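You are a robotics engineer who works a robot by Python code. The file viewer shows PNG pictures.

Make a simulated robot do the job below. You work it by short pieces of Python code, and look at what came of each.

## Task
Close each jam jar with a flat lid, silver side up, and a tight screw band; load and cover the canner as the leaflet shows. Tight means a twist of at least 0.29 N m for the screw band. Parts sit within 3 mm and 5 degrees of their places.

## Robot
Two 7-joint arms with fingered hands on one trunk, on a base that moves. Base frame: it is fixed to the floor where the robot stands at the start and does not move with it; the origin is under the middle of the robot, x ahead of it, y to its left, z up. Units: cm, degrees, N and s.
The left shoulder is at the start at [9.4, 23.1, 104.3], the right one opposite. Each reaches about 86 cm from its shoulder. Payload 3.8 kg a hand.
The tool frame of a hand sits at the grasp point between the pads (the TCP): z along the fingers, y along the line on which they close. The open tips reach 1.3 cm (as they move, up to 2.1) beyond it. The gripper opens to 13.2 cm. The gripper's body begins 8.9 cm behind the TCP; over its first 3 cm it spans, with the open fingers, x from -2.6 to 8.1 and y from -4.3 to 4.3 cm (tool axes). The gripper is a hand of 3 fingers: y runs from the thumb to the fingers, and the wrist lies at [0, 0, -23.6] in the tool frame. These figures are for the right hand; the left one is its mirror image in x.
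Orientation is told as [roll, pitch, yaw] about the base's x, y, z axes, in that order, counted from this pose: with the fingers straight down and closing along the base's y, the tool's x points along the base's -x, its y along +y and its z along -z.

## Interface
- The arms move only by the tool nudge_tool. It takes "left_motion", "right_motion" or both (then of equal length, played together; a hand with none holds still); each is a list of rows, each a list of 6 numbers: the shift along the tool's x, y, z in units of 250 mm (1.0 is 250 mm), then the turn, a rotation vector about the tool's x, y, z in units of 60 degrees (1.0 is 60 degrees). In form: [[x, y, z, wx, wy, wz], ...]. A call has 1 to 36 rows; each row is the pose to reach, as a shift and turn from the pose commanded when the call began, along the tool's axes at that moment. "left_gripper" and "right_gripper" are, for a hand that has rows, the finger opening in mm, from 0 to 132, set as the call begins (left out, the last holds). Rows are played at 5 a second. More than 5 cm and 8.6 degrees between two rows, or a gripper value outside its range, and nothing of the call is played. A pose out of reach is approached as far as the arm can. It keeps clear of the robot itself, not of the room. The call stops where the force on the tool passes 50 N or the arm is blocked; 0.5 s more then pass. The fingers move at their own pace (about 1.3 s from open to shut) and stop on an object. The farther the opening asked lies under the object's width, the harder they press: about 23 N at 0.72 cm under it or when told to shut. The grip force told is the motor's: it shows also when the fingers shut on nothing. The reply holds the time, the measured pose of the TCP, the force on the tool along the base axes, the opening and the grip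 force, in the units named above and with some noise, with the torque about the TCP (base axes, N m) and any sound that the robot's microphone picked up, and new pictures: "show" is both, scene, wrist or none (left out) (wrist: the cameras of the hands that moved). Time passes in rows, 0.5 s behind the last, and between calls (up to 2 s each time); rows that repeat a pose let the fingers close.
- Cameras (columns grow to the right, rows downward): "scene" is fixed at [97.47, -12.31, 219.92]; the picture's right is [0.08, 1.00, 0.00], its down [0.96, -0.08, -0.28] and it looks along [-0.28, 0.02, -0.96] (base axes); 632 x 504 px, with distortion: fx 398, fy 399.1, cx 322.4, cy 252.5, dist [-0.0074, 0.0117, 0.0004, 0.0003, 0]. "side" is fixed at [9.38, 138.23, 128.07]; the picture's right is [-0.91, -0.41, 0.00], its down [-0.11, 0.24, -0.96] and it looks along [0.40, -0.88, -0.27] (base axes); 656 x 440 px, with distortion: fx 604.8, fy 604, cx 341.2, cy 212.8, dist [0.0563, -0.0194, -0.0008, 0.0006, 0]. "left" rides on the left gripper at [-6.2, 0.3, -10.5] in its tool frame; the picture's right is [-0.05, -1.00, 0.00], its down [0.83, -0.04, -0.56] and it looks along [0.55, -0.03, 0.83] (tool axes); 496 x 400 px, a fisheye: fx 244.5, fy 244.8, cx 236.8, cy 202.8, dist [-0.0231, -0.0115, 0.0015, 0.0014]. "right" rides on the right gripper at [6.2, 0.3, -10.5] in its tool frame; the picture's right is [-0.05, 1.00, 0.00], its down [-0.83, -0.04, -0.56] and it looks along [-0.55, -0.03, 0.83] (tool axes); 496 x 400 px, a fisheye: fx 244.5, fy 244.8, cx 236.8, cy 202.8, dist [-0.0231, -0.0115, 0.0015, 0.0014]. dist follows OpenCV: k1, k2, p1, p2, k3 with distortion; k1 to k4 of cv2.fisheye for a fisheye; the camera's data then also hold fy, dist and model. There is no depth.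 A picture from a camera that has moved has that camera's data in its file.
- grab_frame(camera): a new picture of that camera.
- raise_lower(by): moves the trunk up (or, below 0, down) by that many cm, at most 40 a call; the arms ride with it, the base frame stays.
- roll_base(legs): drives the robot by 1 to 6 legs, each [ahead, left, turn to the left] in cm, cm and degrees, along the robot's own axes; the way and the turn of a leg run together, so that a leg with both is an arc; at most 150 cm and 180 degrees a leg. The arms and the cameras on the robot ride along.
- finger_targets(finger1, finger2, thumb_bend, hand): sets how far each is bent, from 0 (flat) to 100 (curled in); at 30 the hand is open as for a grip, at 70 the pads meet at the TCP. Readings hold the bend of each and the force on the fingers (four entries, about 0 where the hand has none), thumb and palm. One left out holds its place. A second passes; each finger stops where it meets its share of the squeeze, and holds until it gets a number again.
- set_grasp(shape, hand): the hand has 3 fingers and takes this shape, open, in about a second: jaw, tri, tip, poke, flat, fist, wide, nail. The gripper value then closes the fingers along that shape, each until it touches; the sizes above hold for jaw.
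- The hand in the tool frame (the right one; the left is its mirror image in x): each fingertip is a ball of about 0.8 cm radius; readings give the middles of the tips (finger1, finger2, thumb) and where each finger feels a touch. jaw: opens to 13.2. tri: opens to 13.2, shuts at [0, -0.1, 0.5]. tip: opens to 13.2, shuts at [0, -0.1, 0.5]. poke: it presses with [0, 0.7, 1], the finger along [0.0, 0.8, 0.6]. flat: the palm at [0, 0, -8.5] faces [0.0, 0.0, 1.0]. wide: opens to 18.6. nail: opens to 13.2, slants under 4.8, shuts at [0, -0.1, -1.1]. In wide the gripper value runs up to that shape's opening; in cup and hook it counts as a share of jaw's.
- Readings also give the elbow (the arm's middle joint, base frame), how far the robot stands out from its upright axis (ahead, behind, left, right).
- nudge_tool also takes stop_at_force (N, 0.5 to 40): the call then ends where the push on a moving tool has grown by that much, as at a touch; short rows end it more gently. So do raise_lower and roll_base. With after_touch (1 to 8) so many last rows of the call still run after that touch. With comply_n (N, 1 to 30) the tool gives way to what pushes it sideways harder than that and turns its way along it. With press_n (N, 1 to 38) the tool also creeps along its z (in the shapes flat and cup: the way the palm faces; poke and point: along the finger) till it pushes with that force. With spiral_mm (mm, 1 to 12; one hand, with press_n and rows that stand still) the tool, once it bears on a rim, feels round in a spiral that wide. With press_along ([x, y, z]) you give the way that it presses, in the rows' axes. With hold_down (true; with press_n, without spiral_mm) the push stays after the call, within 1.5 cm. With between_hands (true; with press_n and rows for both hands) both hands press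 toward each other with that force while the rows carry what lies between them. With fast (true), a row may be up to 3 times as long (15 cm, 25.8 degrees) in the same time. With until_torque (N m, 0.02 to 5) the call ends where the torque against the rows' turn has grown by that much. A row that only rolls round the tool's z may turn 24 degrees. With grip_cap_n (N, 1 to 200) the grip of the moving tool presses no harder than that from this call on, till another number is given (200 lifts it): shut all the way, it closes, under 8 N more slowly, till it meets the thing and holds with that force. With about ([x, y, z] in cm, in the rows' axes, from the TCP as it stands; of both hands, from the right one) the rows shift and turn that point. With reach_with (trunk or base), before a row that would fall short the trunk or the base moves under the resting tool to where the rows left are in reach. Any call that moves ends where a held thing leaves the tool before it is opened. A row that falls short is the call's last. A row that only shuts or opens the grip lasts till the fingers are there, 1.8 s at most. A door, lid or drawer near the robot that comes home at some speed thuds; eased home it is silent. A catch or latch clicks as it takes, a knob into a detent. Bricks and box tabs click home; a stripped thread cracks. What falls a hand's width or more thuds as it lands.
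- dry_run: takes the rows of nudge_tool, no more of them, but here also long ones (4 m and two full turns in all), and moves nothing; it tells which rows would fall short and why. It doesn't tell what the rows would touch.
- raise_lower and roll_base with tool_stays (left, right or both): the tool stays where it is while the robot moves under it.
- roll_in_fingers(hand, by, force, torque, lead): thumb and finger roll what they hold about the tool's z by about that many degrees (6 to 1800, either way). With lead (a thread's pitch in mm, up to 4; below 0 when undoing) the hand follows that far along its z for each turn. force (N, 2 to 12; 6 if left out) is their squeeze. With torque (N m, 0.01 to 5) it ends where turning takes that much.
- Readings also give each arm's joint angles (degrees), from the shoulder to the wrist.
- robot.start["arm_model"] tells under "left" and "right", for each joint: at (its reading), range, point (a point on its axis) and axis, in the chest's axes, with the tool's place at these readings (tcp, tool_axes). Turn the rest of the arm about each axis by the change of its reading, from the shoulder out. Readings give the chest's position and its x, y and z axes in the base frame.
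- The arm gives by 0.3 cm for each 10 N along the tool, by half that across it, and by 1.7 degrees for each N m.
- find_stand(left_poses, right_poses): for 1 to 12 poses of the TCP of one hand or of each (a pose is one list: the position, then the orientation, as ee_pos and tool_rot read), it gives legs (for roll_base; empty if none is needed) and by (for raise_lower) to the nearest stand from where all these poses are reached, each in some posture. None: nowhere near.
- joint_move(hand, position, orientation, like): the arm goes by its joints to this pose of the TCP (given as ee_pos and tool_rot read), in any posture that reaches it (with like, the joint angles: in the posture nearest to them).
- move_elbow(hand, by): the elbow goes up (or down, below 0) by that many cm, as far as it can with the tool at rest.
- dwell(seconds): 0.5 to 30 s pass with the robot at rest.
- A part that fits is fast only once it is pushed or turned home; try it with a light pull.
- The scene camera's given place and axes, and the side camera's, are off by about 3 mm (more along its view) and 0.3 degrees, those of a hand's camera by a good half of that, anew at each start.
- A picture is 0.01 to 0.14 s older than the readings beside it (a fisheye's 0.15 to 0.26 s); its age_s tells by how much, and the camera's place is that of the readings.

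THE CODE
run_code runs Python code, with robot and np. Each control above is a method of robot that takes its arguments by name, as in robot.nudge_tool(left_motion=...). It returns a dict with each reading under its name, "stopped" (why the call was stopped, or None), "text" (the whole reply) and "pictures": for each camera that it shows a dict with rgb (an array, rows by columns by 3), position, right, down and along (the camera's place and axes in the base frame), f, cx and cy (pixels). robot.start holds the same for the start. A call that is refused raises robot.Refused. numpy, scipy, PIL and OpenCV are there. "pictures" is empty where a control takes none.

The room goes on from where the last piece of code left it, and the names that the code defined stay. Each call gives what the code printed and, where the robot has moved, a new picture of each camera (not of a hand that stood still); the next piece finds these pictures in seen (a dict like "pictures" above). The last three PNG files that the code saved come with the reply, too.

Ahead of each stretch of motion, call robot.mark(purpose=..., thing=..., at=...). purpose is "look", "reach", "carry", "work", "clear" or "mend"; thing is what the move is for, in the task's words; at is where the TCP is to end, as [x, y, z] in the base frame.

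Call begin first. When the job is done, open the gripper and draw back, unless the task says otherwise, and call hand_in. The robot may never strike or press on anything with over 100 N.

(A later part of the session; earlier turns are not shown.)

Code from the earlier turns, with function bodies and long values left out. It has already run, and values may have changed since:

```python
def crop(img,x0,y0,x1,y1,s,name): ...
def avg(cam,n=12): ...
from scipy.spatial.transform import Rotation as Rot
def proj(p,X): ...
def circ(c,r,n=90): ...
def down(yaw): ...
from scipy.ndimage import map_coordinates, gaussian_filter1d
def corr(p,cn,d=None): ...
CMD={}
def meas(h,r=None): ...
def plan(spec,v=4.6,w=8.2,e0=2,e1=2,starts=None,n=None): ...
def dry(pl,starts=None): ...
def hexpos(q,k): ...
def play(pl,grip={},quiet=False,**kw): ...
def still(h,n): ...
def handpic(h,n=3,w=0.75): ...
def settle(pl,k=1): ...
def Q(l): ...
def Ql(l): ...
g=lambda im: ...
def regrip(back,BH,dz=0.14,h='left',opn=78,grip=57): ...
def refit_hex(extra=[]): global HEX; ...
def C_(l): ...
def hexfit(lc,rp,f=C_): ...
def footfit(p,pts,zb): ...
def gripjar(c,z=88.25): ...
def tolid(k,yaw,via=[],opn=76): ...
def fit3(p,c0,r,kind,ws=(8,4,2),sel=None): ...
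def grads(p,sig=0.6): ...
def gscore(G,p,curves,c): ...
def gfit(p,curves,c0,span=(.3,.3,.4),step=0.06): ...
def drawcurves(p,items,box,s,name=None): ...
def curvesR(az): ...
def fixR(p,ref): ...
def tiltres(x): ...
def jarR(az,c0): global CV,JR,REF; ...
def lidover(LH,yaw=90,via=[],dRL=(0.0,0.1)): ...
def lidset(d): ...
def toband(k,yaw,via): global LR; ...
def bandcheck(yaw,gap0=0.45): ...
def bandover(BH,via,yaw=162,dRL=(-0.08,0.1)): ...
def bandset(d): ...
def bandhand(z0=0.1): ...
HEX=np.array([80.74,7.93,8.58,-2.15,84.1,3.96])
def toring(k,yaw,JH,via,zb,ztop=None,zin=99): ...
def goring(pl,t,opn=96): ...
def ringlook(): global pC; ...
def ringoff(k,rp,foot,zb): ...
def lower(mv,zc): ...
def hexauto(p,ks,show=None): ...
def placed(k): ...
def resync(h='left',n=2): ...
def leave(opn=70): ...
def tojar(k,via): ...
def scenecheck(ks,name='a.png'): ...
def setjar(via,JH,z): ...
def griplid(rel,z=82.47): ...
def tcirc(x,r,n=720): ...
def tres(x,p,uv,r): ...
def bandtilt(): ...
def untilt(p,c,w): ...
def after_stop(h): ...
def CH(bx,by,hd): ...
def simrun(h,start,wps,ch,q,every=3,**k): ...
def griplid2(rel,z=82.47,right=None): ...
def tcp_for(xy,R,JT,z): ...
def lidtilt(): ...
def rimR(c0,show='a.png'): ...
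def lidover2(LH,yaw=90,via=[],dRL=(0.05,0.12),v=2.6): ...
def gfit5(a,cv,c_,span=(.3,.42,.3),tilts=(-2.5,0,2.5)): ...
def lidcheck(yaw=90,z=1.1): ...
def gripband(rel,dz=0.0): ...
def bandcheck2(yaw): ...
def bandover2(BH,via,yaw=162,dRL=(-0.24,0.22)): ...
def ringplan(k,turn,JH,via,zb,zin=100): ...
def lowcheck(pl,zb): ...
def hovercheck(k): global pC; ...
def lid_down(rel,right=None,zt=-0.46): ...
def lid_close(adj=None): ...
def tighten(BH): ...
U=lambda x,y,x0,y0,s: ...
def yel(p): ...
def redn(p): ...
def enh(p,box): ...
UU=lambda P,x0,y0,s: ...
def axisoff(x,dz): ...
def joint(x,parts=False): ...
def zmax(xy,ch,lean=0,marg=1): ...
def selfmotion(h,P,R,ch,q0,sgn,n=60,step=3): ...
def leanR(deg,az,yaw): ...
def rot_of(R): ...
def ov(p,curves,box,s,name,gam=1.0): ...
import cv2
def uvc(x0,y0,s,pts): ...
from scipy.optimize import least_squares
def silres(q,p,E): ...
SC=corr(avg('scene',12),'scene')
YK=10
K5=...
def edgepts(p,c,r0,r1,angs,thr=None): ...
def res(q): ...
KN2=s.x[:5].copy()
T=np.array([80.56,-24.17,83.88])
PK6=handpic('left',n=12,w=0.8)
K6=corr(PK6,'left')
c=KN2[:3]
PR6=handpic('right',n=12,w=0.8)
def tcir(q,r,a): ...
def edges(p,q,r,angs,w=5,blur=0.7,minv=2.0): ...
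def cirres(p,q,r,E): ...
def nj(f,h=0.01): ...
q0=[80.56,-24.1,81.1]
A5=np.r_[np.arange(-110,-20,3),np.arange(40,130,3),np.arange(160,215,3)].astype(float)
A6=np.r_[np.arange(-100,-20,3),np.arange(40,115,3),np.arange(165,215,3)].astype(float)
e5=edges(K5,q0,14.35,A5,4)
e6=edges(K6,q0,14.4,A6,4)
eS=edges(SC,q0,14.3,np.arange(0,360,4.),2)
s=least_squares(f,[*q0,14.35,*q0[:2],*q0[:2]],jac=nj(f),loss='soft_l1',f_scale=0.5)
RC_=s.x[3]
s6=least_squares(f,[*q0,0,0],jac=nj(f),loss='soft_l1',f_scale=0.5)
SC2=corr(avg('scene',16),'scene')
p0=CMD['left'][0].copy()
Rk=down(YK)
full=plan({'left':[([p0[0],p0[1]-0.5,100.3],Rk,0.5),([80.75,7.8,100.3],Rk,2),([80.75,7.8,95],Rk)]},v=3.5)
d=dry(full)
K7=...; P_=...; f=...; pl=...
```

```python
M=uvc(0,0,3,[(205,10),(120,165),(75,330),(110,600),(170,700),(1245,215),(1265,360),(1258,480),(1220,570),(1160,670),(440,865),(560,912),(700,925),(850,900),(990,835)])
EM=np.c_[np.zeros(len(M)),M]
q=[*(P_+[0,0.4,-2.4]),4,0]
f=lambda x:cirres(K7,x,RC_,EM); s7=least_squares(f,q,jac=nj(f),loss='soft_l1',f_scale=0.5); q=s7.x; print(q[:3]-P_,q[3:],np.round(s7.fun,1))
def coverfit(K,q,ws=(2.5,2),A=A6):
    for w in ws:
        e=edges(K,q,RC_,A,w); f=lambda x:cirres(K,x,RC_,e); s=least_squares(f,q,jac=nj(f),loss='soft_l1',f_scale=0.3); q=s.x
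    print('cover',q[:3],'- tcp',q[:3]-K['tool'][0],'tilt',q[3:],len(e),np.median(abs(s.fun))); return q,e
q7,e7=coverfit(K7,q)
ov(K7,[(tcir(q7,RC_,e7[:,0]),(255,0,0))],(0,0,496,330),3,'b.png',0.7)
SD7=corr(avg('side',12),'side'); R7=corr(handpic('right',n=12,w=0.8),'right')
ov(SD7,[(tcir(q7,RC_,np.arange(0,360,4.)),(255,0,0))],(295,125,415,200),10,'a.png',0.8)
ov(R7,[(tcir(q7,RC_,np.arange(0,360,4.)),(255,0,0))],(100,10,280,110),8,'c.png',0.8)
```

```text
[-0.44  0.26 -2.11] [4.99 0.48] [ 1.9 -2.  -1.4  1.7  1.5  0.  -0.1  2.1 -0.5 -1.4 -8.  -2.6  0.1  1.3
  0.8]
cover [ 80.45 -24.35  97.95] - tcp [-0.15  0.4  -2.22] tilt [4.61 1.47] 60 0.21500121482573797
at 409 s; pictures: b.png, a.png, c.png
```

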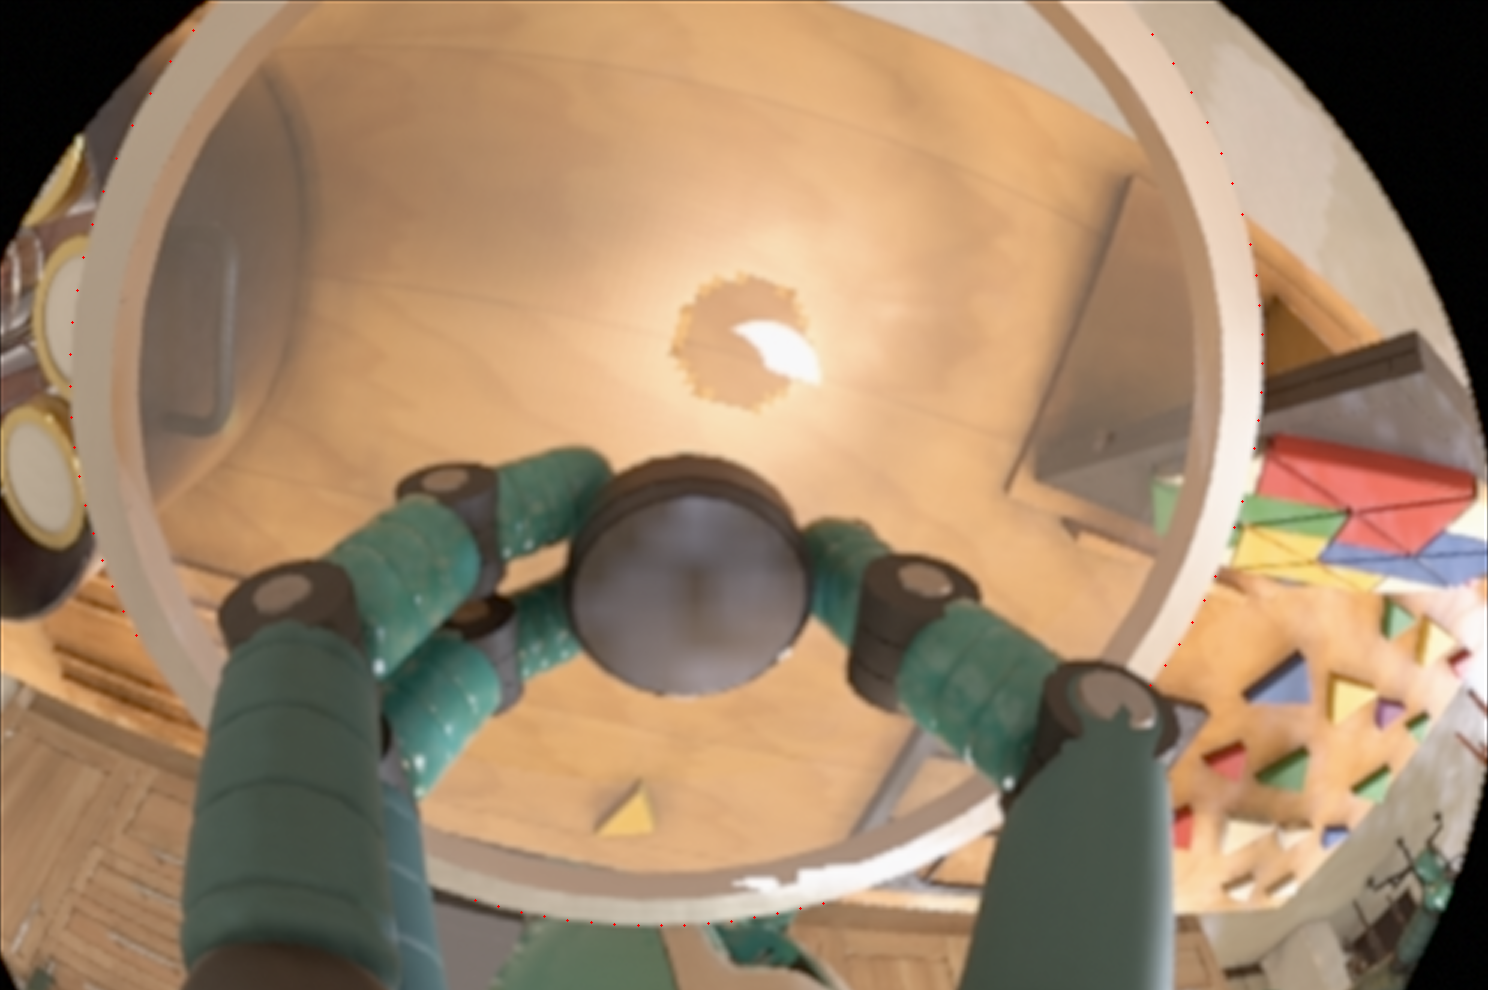

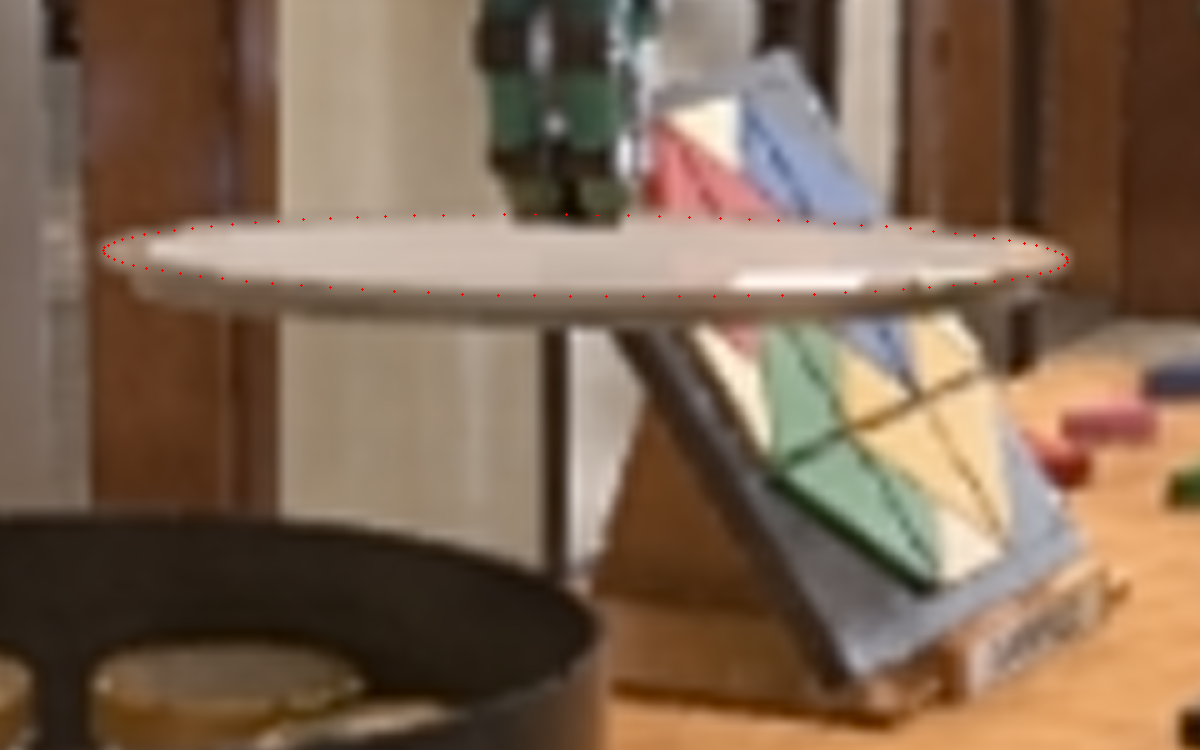

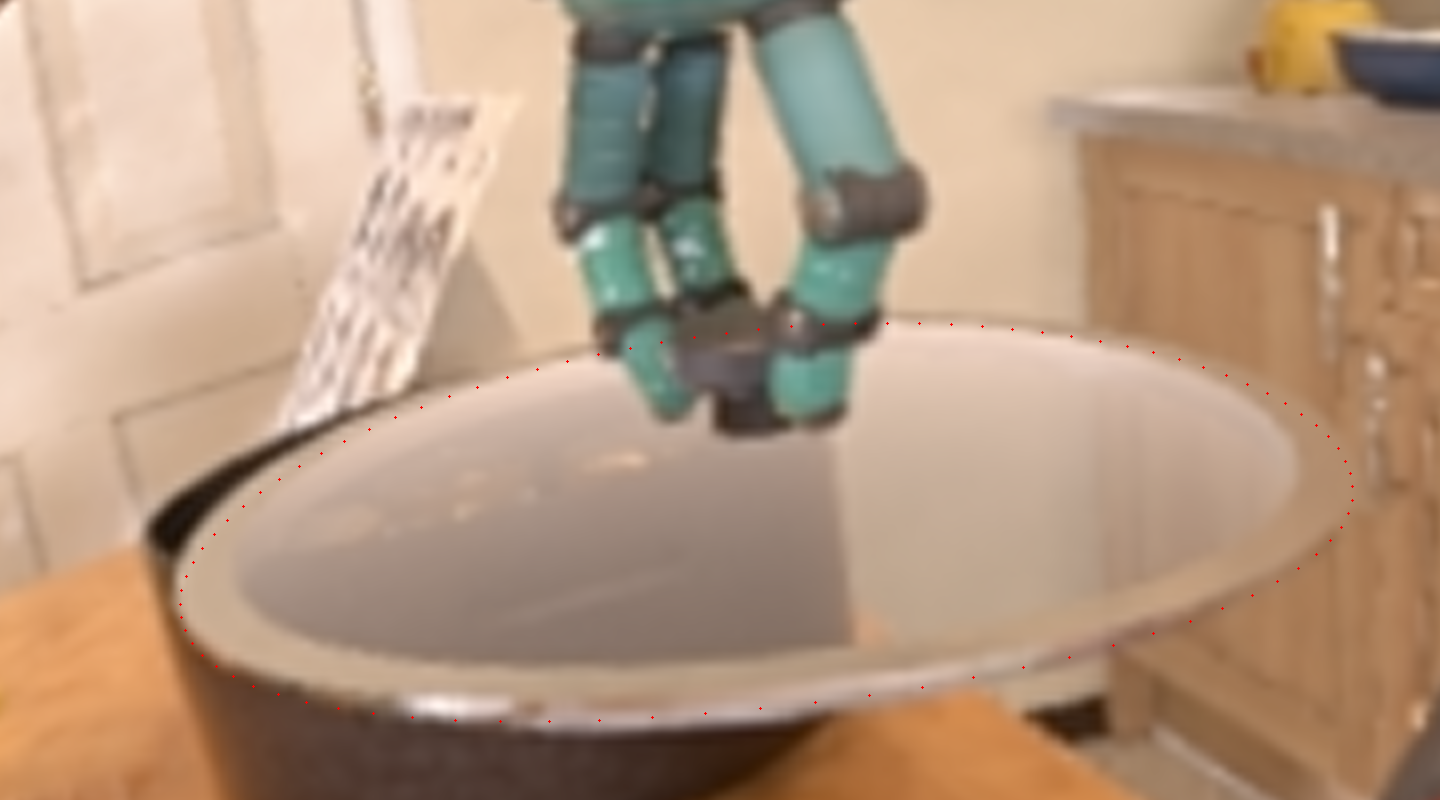

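```python
Rfix=Rot.from_rotvec(np.radians([-(q7[3]-0.15),-(q7[4]+0.1),0])).as_matrix()
Rk2=Rfix@K7['tool'][1]
off=Rfix@(q7[:3]-K7['tool'][0]); print(off)
T=np.r_[HEX[:2]-off[:2],99.6]; print(T)
p0=CMD['left'][0]
pl=settle(plan({'left':[([p0[0]+0.1,-12,100.4],Rk2,3),(T,Rk2)]},v=3.3,e0=3,e1=4),2)
for (p,R) in pl['left']: print(p.round(2),end='; ')
d=dry(pl); print(d)
if d.startswith('every row'):
    robot.mark(purpose='carry',thing='canner cover',at=[float(T[0]),float(T[1]),95.7])
    r=play(pl)
    PK8=handpic('left',n=16,w=0.8); K8=corr(PK8,'left'); P_=K8['tool'][0]
    q8,e8=coverfit(K8,[*(P_+off),0,0],ws=(4,2.5,2))
    ov(K8,[(tcir(q8,RC_,e8[:,0]),(255,0,0)),(circ(np.r_[HEX[:2],93.2],13.85,120),(0,255,0))],(0,0,496,330),3,'b.png',0.7)
```

```text
[-0.09  0.23 -2.24]
[80.83  7.7  99.6 ]
[ 80.62 -23.92 100.35]; [ 80.64 -22.38 100.35]; [ 80.65 -20.06 100.36]; [ 80.68 -16.98 100.38]; [ 80.7  -13.89 100.39]; [ 80.72 -10.8  100.34]; [ 80.74  -7.72 100.23]; [ 80.76  -4.64 100.1 ]; [80.78 -1.55 99.98]; [80.79  1.53 99.85]; [80.81  4.   99.75]; [80.82  5.85 99.68]; [80.82  7.08 99.63]; [80.83  7.7  99.6 ]; [80.83  7.7  99.6 ]; [80.83  7.7  99.6 ]; every row is in reach
left fingertips at the last pose, as now bent (base frame): [[81.6, 10.0, 99.0], [79.2, 9.5, 99.0], [81.2, 5.4, 99.6]]
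t 412.4 stopped: None
  L [80.9   7.74 99.53] [-4.3, -0.5, 10.2] err [ 0.07  0.04 -0.07] [0.3 0.2 0.1] F [-0.2, -0.6, -7.1] T [-0.04, 0.01, -0.05]
    open 3.08 grip 22.4 ff [7.9, 8.3] [17.1, 0.1] tips [[-1.19, 2.16, 0.37], [1.2, 2.05, 0.47], [-0.01, -2.18, 0.29]] q [123, 116, -91, 77, -74, 98, -72] elb [51, 10, 118]
   * left_mean force : [-0.24, -0.19, -7.07]
   * left_touch : [[-0.94, 1.85, -0.07], [0.93, 1.87, -0.13], [-0.03, -1.62, 0.21]]
   * right_mean force : [-0.11, 0.29, -0.04]
   * left joints allow a turn about the tool's z of : [100.0, -240.0]
cover [78.39  6.78 97.89] - tcp [-2.47 -0.9  -1.53] tilt [ 5.19 -8.24] 25 0.23751571475602437
at 412 s; pictures: scene, left, side, b.png
```

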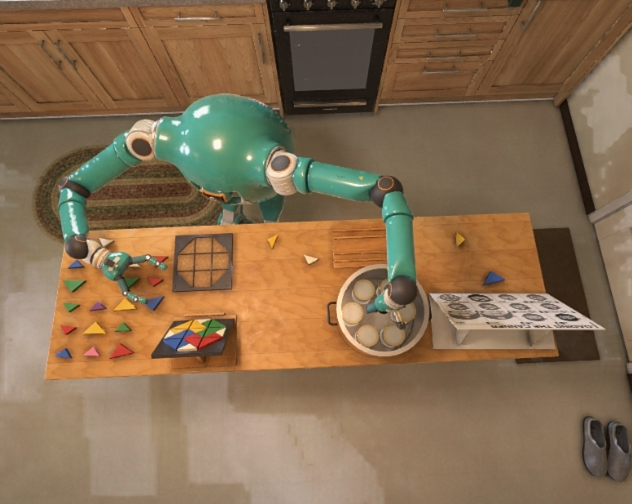

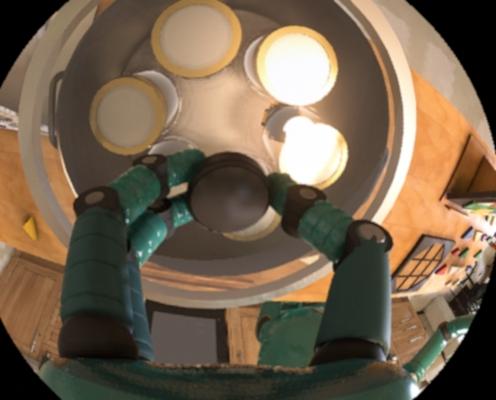

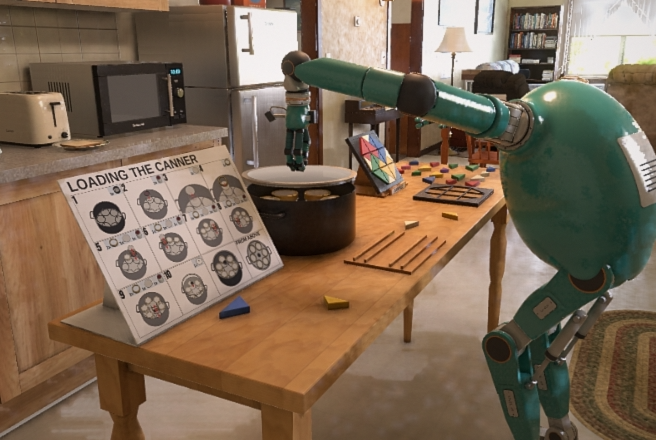

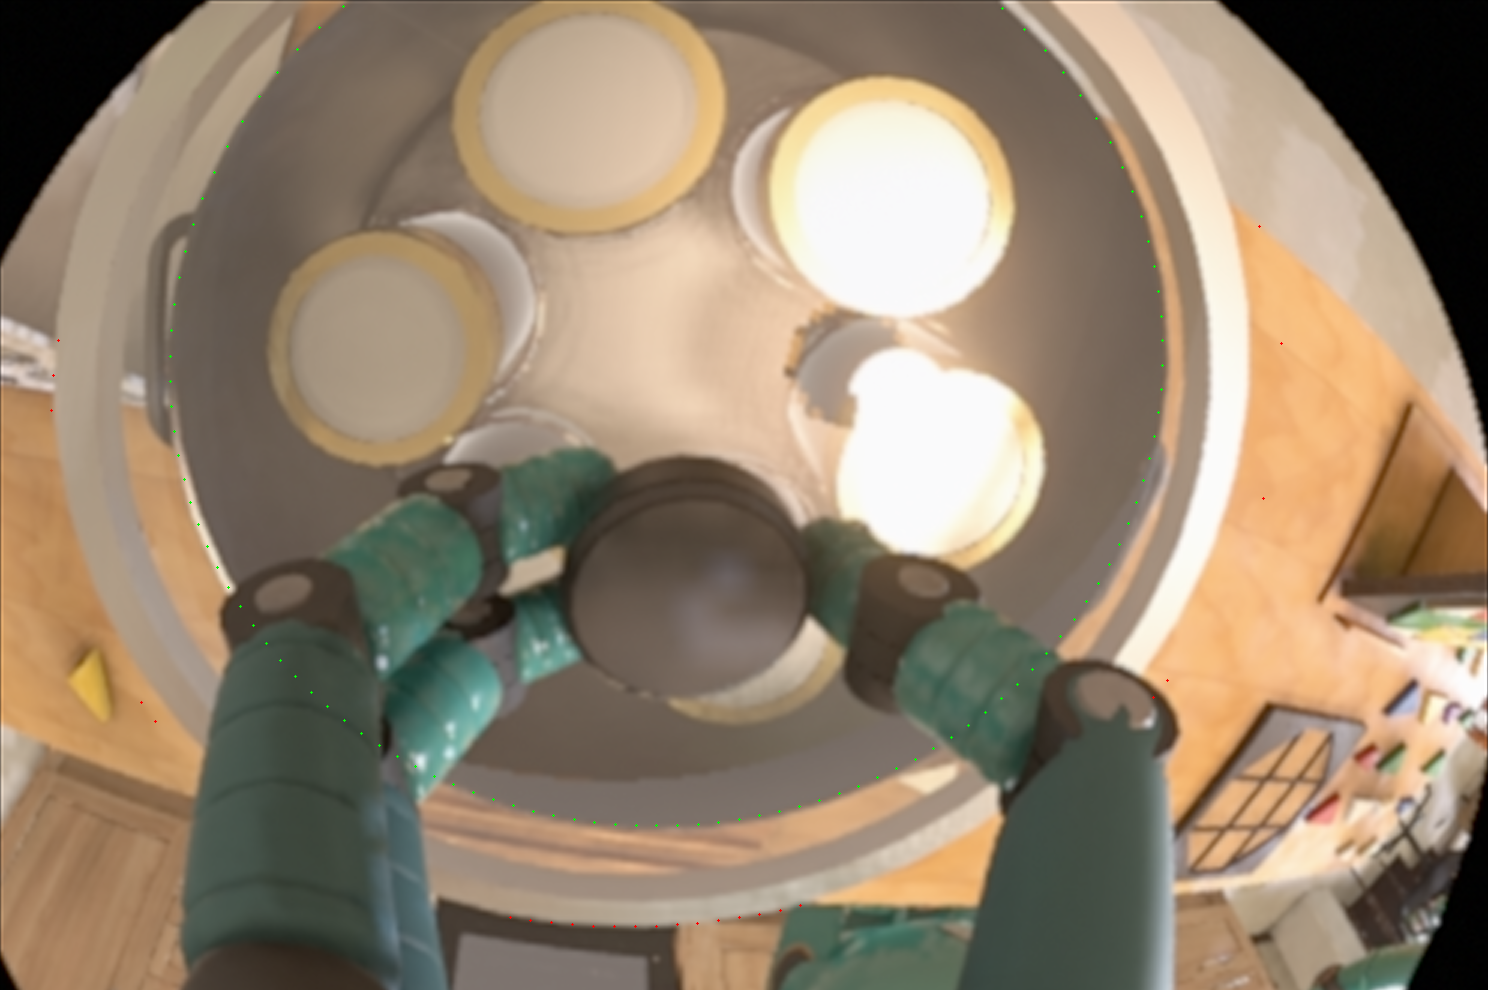

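```python
q8,e8=coverfit(K8,[*(P_+off+[0,0.1,0.05]),2.4,0],ws=(3,2.5,2))
AC=np.r_[np.arange(-100,-20,3),np.arange(35,118,3),np.arange(165,220,3)].astype(float)
qc=[*HEX[:2],93.2]
for w in (3,2):
    ec=edges(K8,qc,13.95,AC,w); f=lambda x:cirres(K8,[x[0],x[1],93.2],x[2],ec); sc=least_squares(f,[*qc[:2],13.95],jac=nj(f),loss='soft_l1',f_scale=0.3); qc=[*sc.x[:2],93.2]
print('canner',sc.x,len(ec),np.median(abs(sc.fun)))
ov(K8,[(tcir(q8,RC_,e8[:,0]),(255,0,0)),(tcir(qc,sc.x[2],ec[:,0]),(0,255,0))],(0,0,496,330),3,'b.png',0.7)
SD8=corr(avg('side',12),'side'); R8=corr(handpic('right',n=12,w=0.8),'right')
ov(SD8,[(tcir(q8,RC_,np.arange(0,360,4.)),(255,0,0)),(tcir(qc,sc.x[2],np.arange(0,360,4.)),(0,255,0))],(230,145,370,215),10,'a.png',0.7)
ov(R8,[(tcir(q8,RC_,np.arange(0,360,6.)),(255,0,0)),(tcir(qc,sc.x[2],np.arange(0,360,6.)),(0,255,0))],(110,25,220,95),12,'c.png',0.7)
```

```text
cover [80.76  7.98 97.23] - tcp [-0.09  0.3  -2.19] tilt [2.43 0.37] 60 0.20004256102506127
canner [80.66  7.86 13.99] 52 0.16421121253836352
at 412 s; pictures: b.png, a.png, c.png
```

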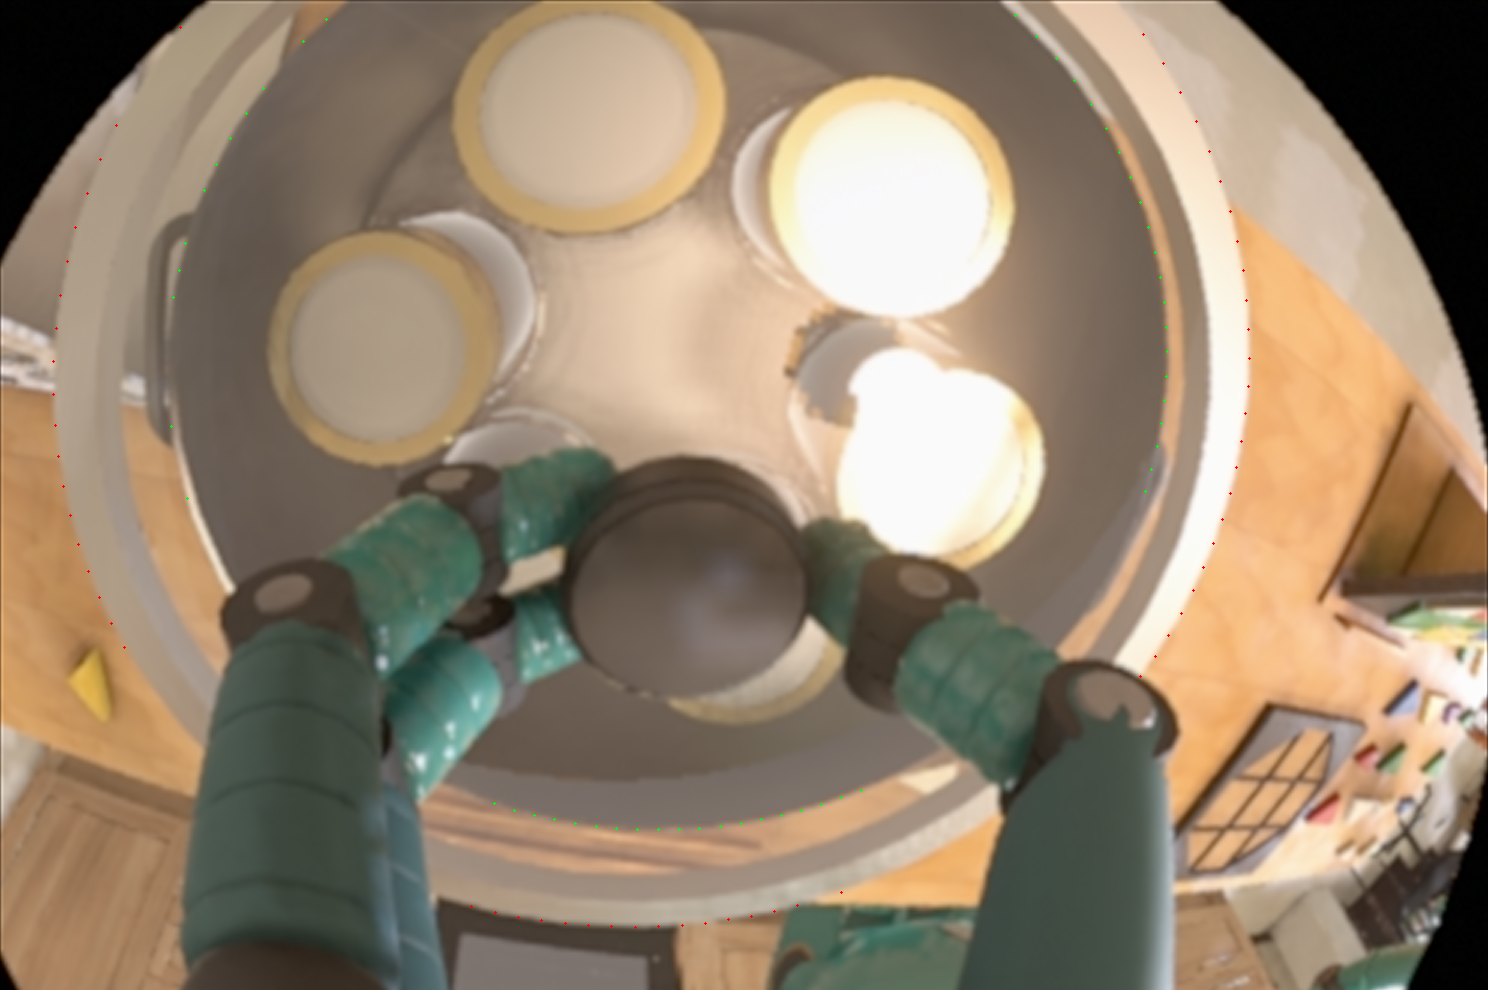

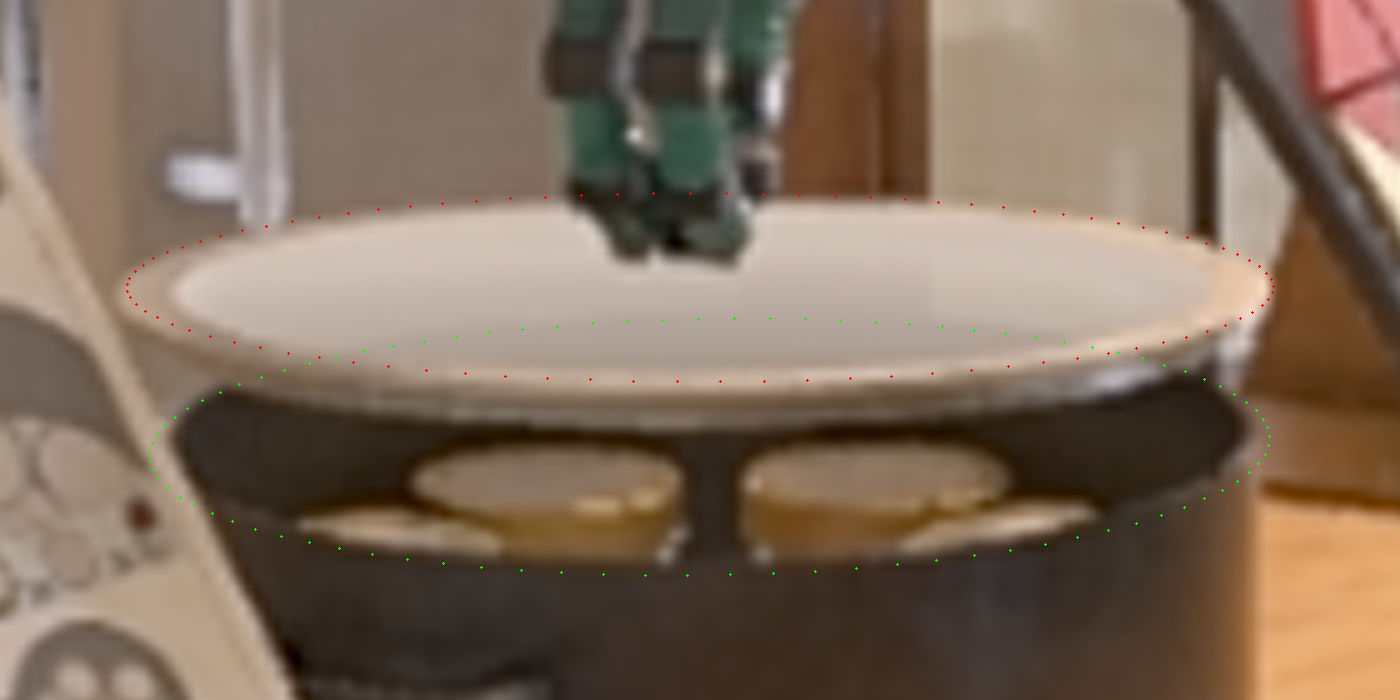

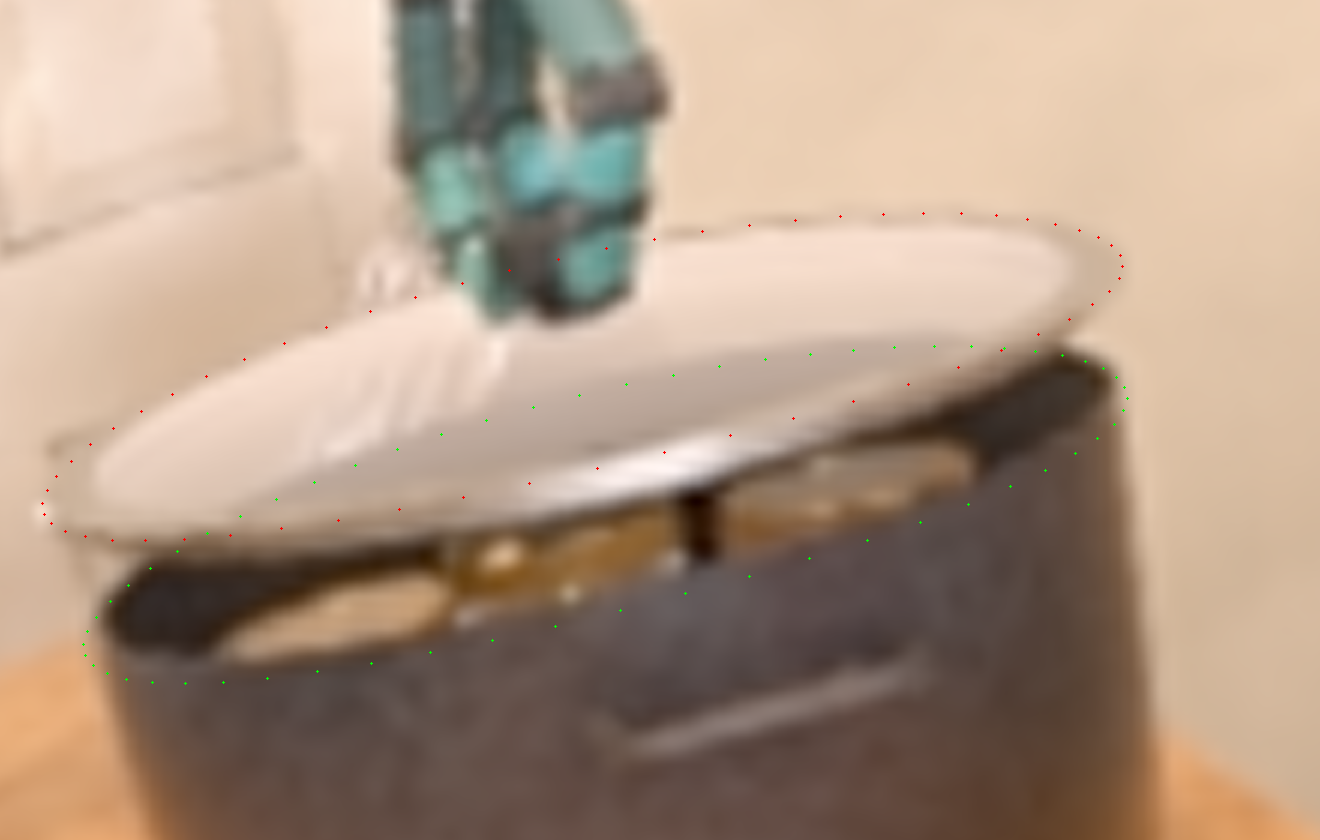

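```python
for rr in (13.7,13.8):
    f=lambda x:cirres(K8,x,rr,ec); s_=least_squares(f,qc,jac=nj(f),loss='soft_l1',f_scale=0.3); print(rr,s_.x)
Rf=Rot.from_rotvec(np.radians([-2.4,-0.5,0])).as_matrix(); p0,R0_=CMD['left']
offn=Rf@(q8[:3]-K8['tool'][0]); cen=np.array([80.73,7.89]); mv=cen-(K8['tool'][0][:2]+offn[:2]); print('move',mv,p0)
zs=np.r_[p0[2]-0.25,p0[2]-0.7,np.arange(p0[2]-1.2,96.7,-0.45),np.arange(96.5,95.0,-0.17)]
rows=[]
for i,z in enumerate(zs):
    s_=min(1,(i+1)/4); rows.append((np.r_[p0[:2]+s_*mv,z],Rot.from_rotvec(np.radians([-2.4*s_,-0.5*s_,0])).as_matrix()@R0_))
print(zs.round(2))
robot.mark(purpose='carry',thing='canner cover',at=[float(rows[-1][0][0]),float(rows[-1][0][1]),95.9])
r=play({'left':rows},stop_at_force=5)
PK9=handpic('left',n=16,w=0.8); K9=corr(PK9,'left'); P_=K9['tool'][0]
q9,e9=coverfit(K9,[*(P_+offn),0,0],ws=(4,2.5,2))
ov(K9,[(tcir(q9,RC_,e9[:,0]),(255,0,0))],(0,0,496,330),3,'b.png',0.7)
SD9=corr(avg('side',12),'side'); R9=corr(handpic('right',n=12,w=0.8),'right')
ov(SD9,[],(230,145,370,215),10,'a.png',0.7)
ov(R9,[],(110,25,220,95),12,'c.png',0.7)
```

```text
13.7 [80.79  7.89 93.54]
13.8 [80.74  7.88 93.43]
move [-0.05  0.  ] [80.84  7.71 99.62]
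[99.37 98.92 98.42 97.97 97.52 97.07 96.5  96.33 96.16 95.99 95.82 95.65
 95.48 95.31 95.14]
t 415.5 stopped: stopped in row 13 (left hand): the force on the tool changed by as much as was asked; the commanded pose now lies on the row's line, as far along as the tool got
  L [80.66  7.74 96.04] [-7.0, -1.0, 10.3] err [-0.13  0.03  0.9 ] [ 0.1 -0.2  0.2] F [-0.1, -0.2, -5.1] T [-0.12, 0.03, -0.01]
    open 2.98 grip 17.9 ff [8.2, 7.5] [13.3, 0.0] tips [[-1.2, 2.19, 0.57], [1.2, 2.05, 0.47], [-0.06, -2.08, 0.37]] q [119, 118, -95, 79, -69, 90, -74] elb [50, 11, 117]
   * left_touch : [[-0.95, 2.03, -0.07], [0.9, 2.05, -0.02], [0.02, -1.49, 0.16]]
   * left joints allow a turn about the tool's z of : [90.0, -240.0]
cover [80.43  8.02 93.86] - tcp [-0.22  0.31 -2.17] tilt [ 0.2  -0.68] 53 0.19703821028320606
at 415 s; pictures: scene, left, side, b.png, a.png, c.png
```

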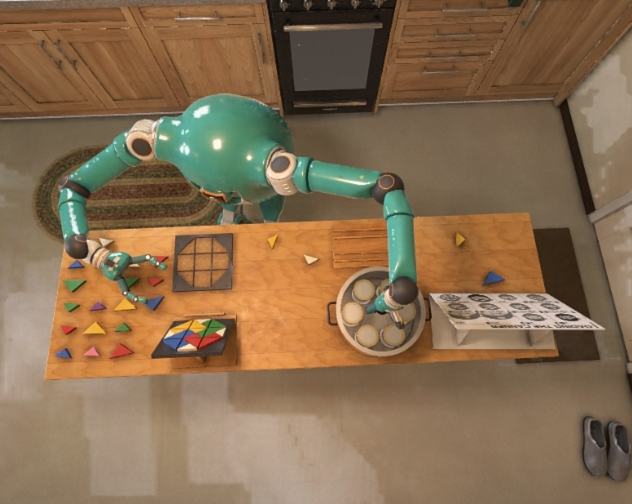

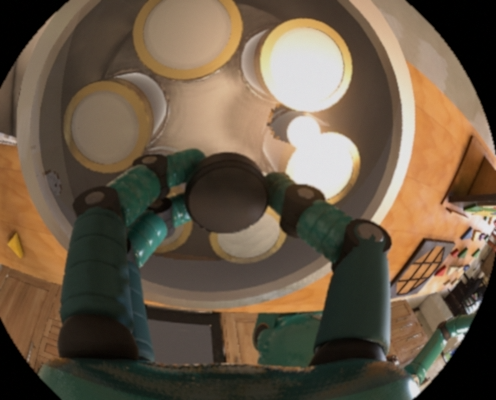

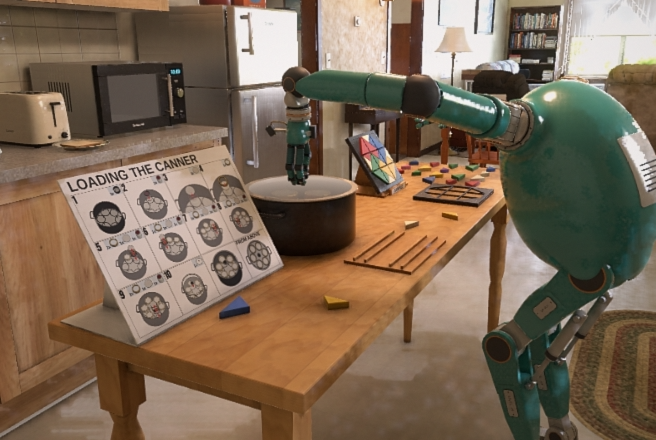

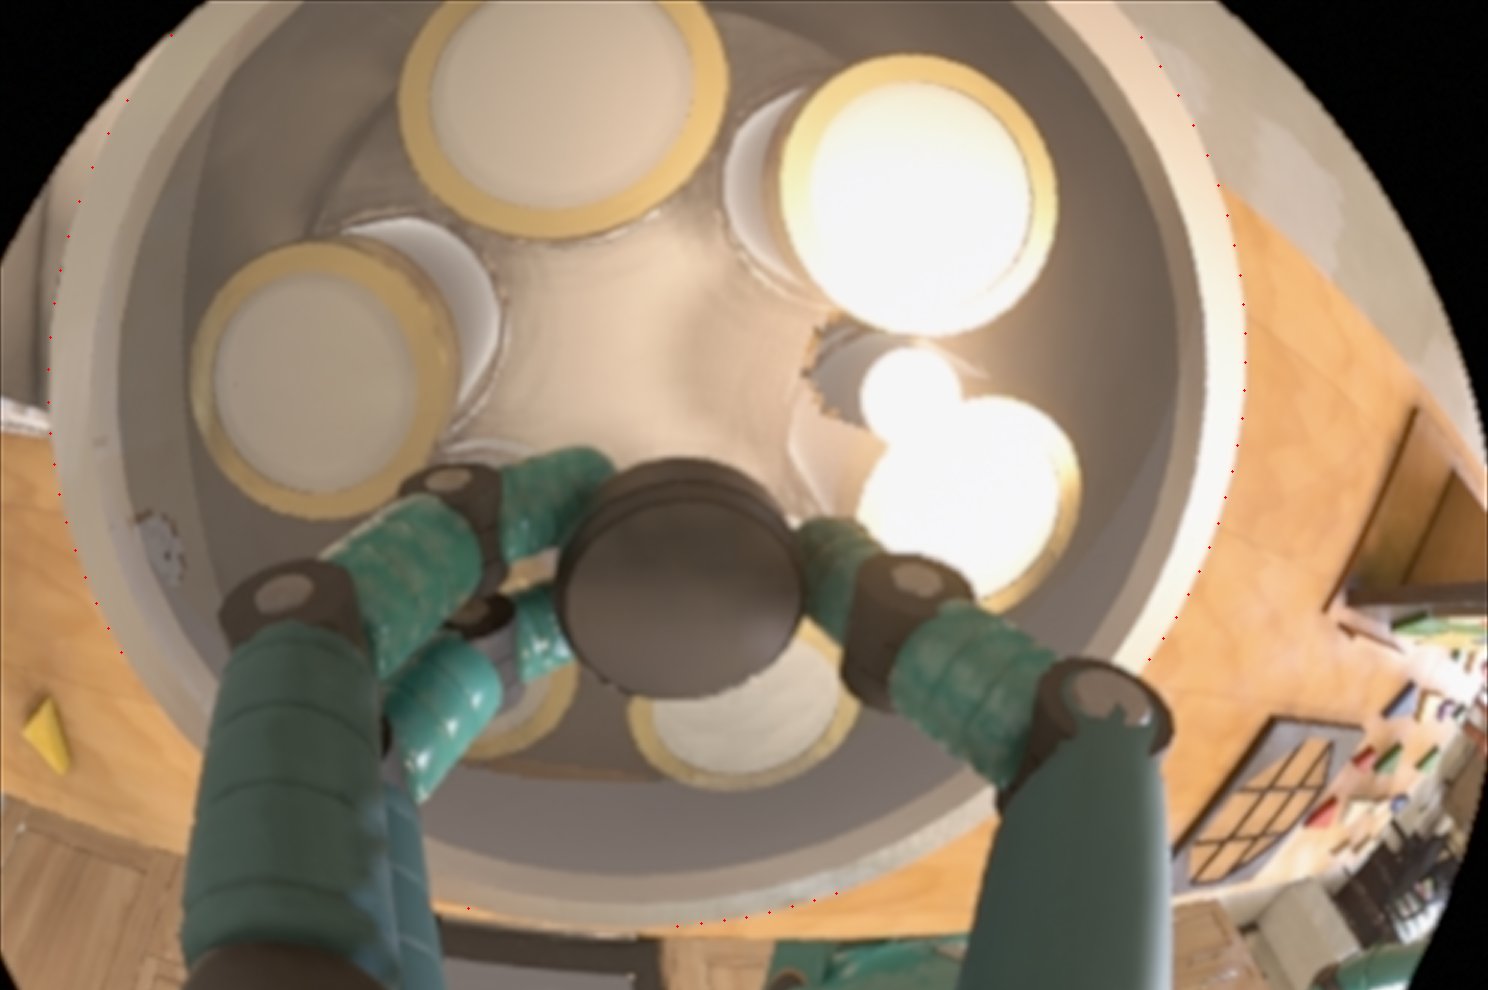

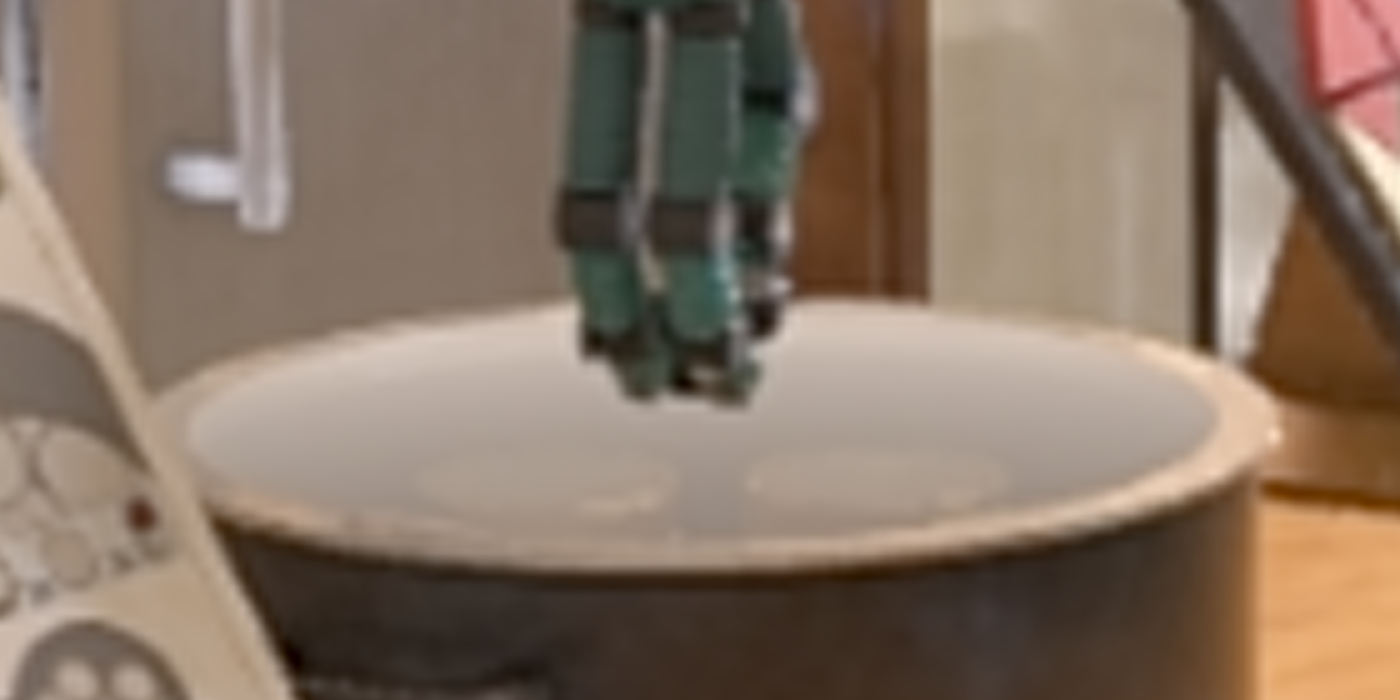

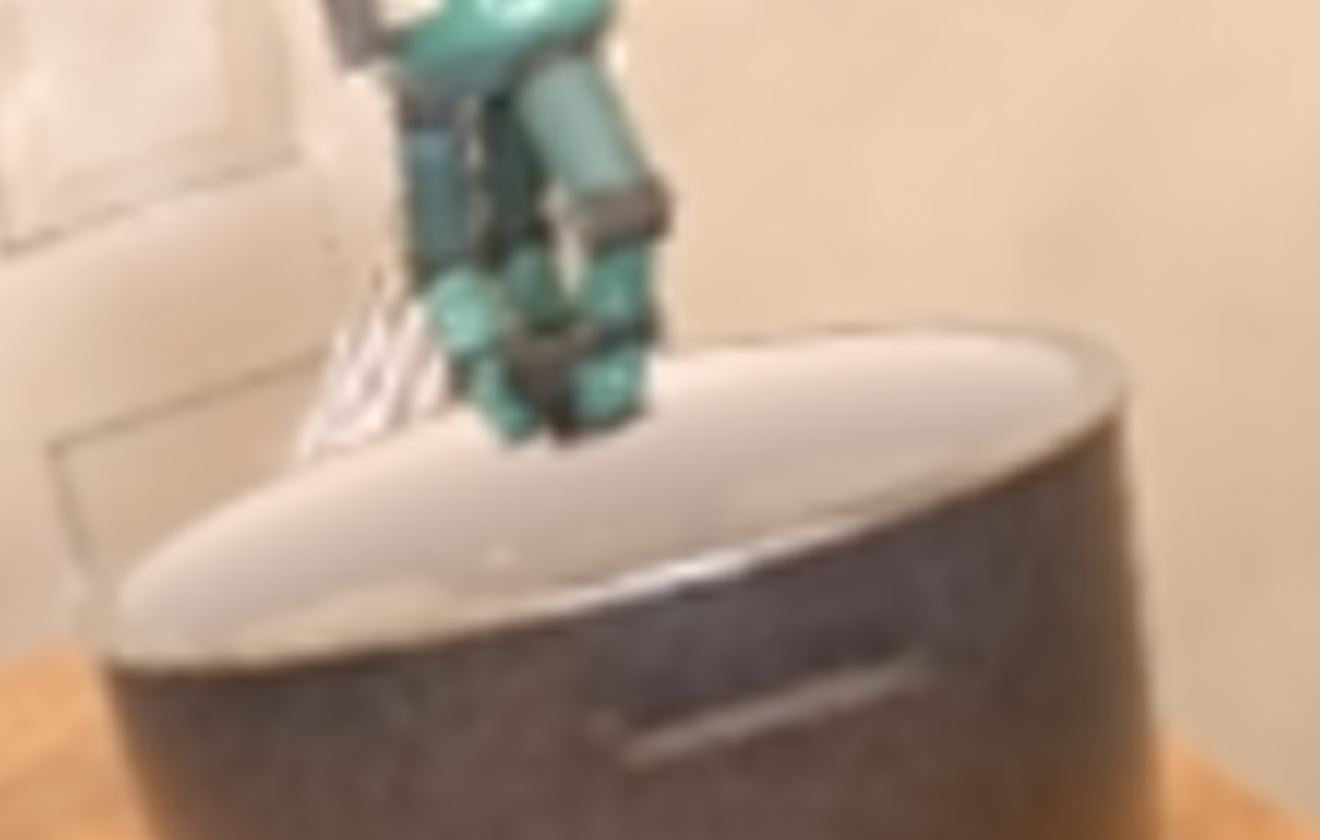

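```python
for tl in ([0,0],[0.26,-0.22]):
    f=lambda x:cirres(K9,[*x,*tl],RC_,e9); s_=least_squares(f,q9[:3],jac=nj(f),loss='soft_l1',f_scale=0.3); print('hand cam, tilt fixed',tl,s_.x,np.median(abs(s_.fun)))
for K_,nm in((K8,'hover'),(K9,'now')):
    for k_ in ('fl','fr','l'):
        e_=edges(K_,np.r_[hexpos(HEX,k_)[:2],90.45],2.72,np.arange(0,360,10.),3,minv=1.0)
        f=lambda x:cirres(K_,[*x,90.45],2.72,e_); s_=least_squares(f,hexpos(HEX,k_)[:2],jac=nj(f),loss='soft_l1',f_scale=0.3); print(nm,k_,s_.x-hexpos(HEX,k_)[:2],len(e_),np.round(np.median(abs(s_.fun)),2),end=' | ')
    print()
SC9=corr(avg('scene',24),'scene')
eC=edges(SC2,[*HEX[:2],93.45],13.8,np.arange(0,360,3.),1.5,blur=0.5); f=lambda x:cirres(SC2,[x[0],x[1],93.45],x[2],eC); s_=least_squares(f,[*HEX[:2],13.8],jac=nj(f),loss='soft_l1',f_scale=0.2); print('scene canner',s_.x,len(eC),np.median(abs(s_.fun))); CANS=s_.x
def scenecover(S,A):
    q=[80.6,8.0,14.2]
    for w in (2,1.4):
        e=edges(S,[*q[:2],93.8],q[2],A,w,blur=0.5); f=lambda x:cirres(S,[x[0],x[1],93.8],x[2],e); s_=least_squares(f,q,jac=nj(f),loss='soft_l1',f_scale=0.2); q=s_.x
    print('scene cover outer',q,len(e),np.median(abs(s_.fun)))
    qi=[*q[:2],12.85]
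    for w in (2,1.4):
        ei=edges(S,[*qi[:2],93.8],qi[2],A,w,blur=0.5); f=lambda x:cirres(S,[x[0],x[1],93.8],x[2],ei); s_=least_squares(f,qi,jac=nj(f),loss='soft_l1',f_scale=0.2); qi=s_.x
    print('scene cover inner',qi,len(ei),np.median(abs(s_.fun)))
    ov(S,[(tcir([*q[:2],93.8],q[2],e[:,0]),(255,0,0)),(tcir([*qi[:2],93.8],qi[2],ei[:,0]),(0,0,255)),(circ([*CANS[:2],93.45],CANS[2],60),(0,255,0))],(320,255,440,365),10,'a.png',0.7)
scenecover(SC9,np.r_[np.arange(-180,110,3.),np.arange(172,180,3.)])
print(CMD['left'][0],meas('left')[0])
```

```text
hand cam, tilt fixed [0, 0] [80.62  8.07 93.84] 0.22438694542648757
hand cam, tilt fixed [0.26, -0.22] [80.56  8.01 93.85] 0.2138550821698921
hover fl [ 0.09 -0.23] 21 0.27 | hover fr [0.05 0.06] 26 0.2 | hover l [ 0.12 -0.09] 36 0.36 | 
now fl [ 0.03 -0.17] 16 0.16 | now fr [-0.05  0.15] 25 0.17 | now l [0.05 0.02] 36 0.19 | 
scene canner [80.65  7.88 13.78] 108 0.23621060162831303
scene cover outer [80.65  8.07 14.33] 98 0.18835076249636148
scene cover inner [80.67  8.04 12.75] 96 0.11626782742260855
[80.66  7.75 96.19] [80.66  7.74 96.04]
at 415 s; pictures: a.png
```

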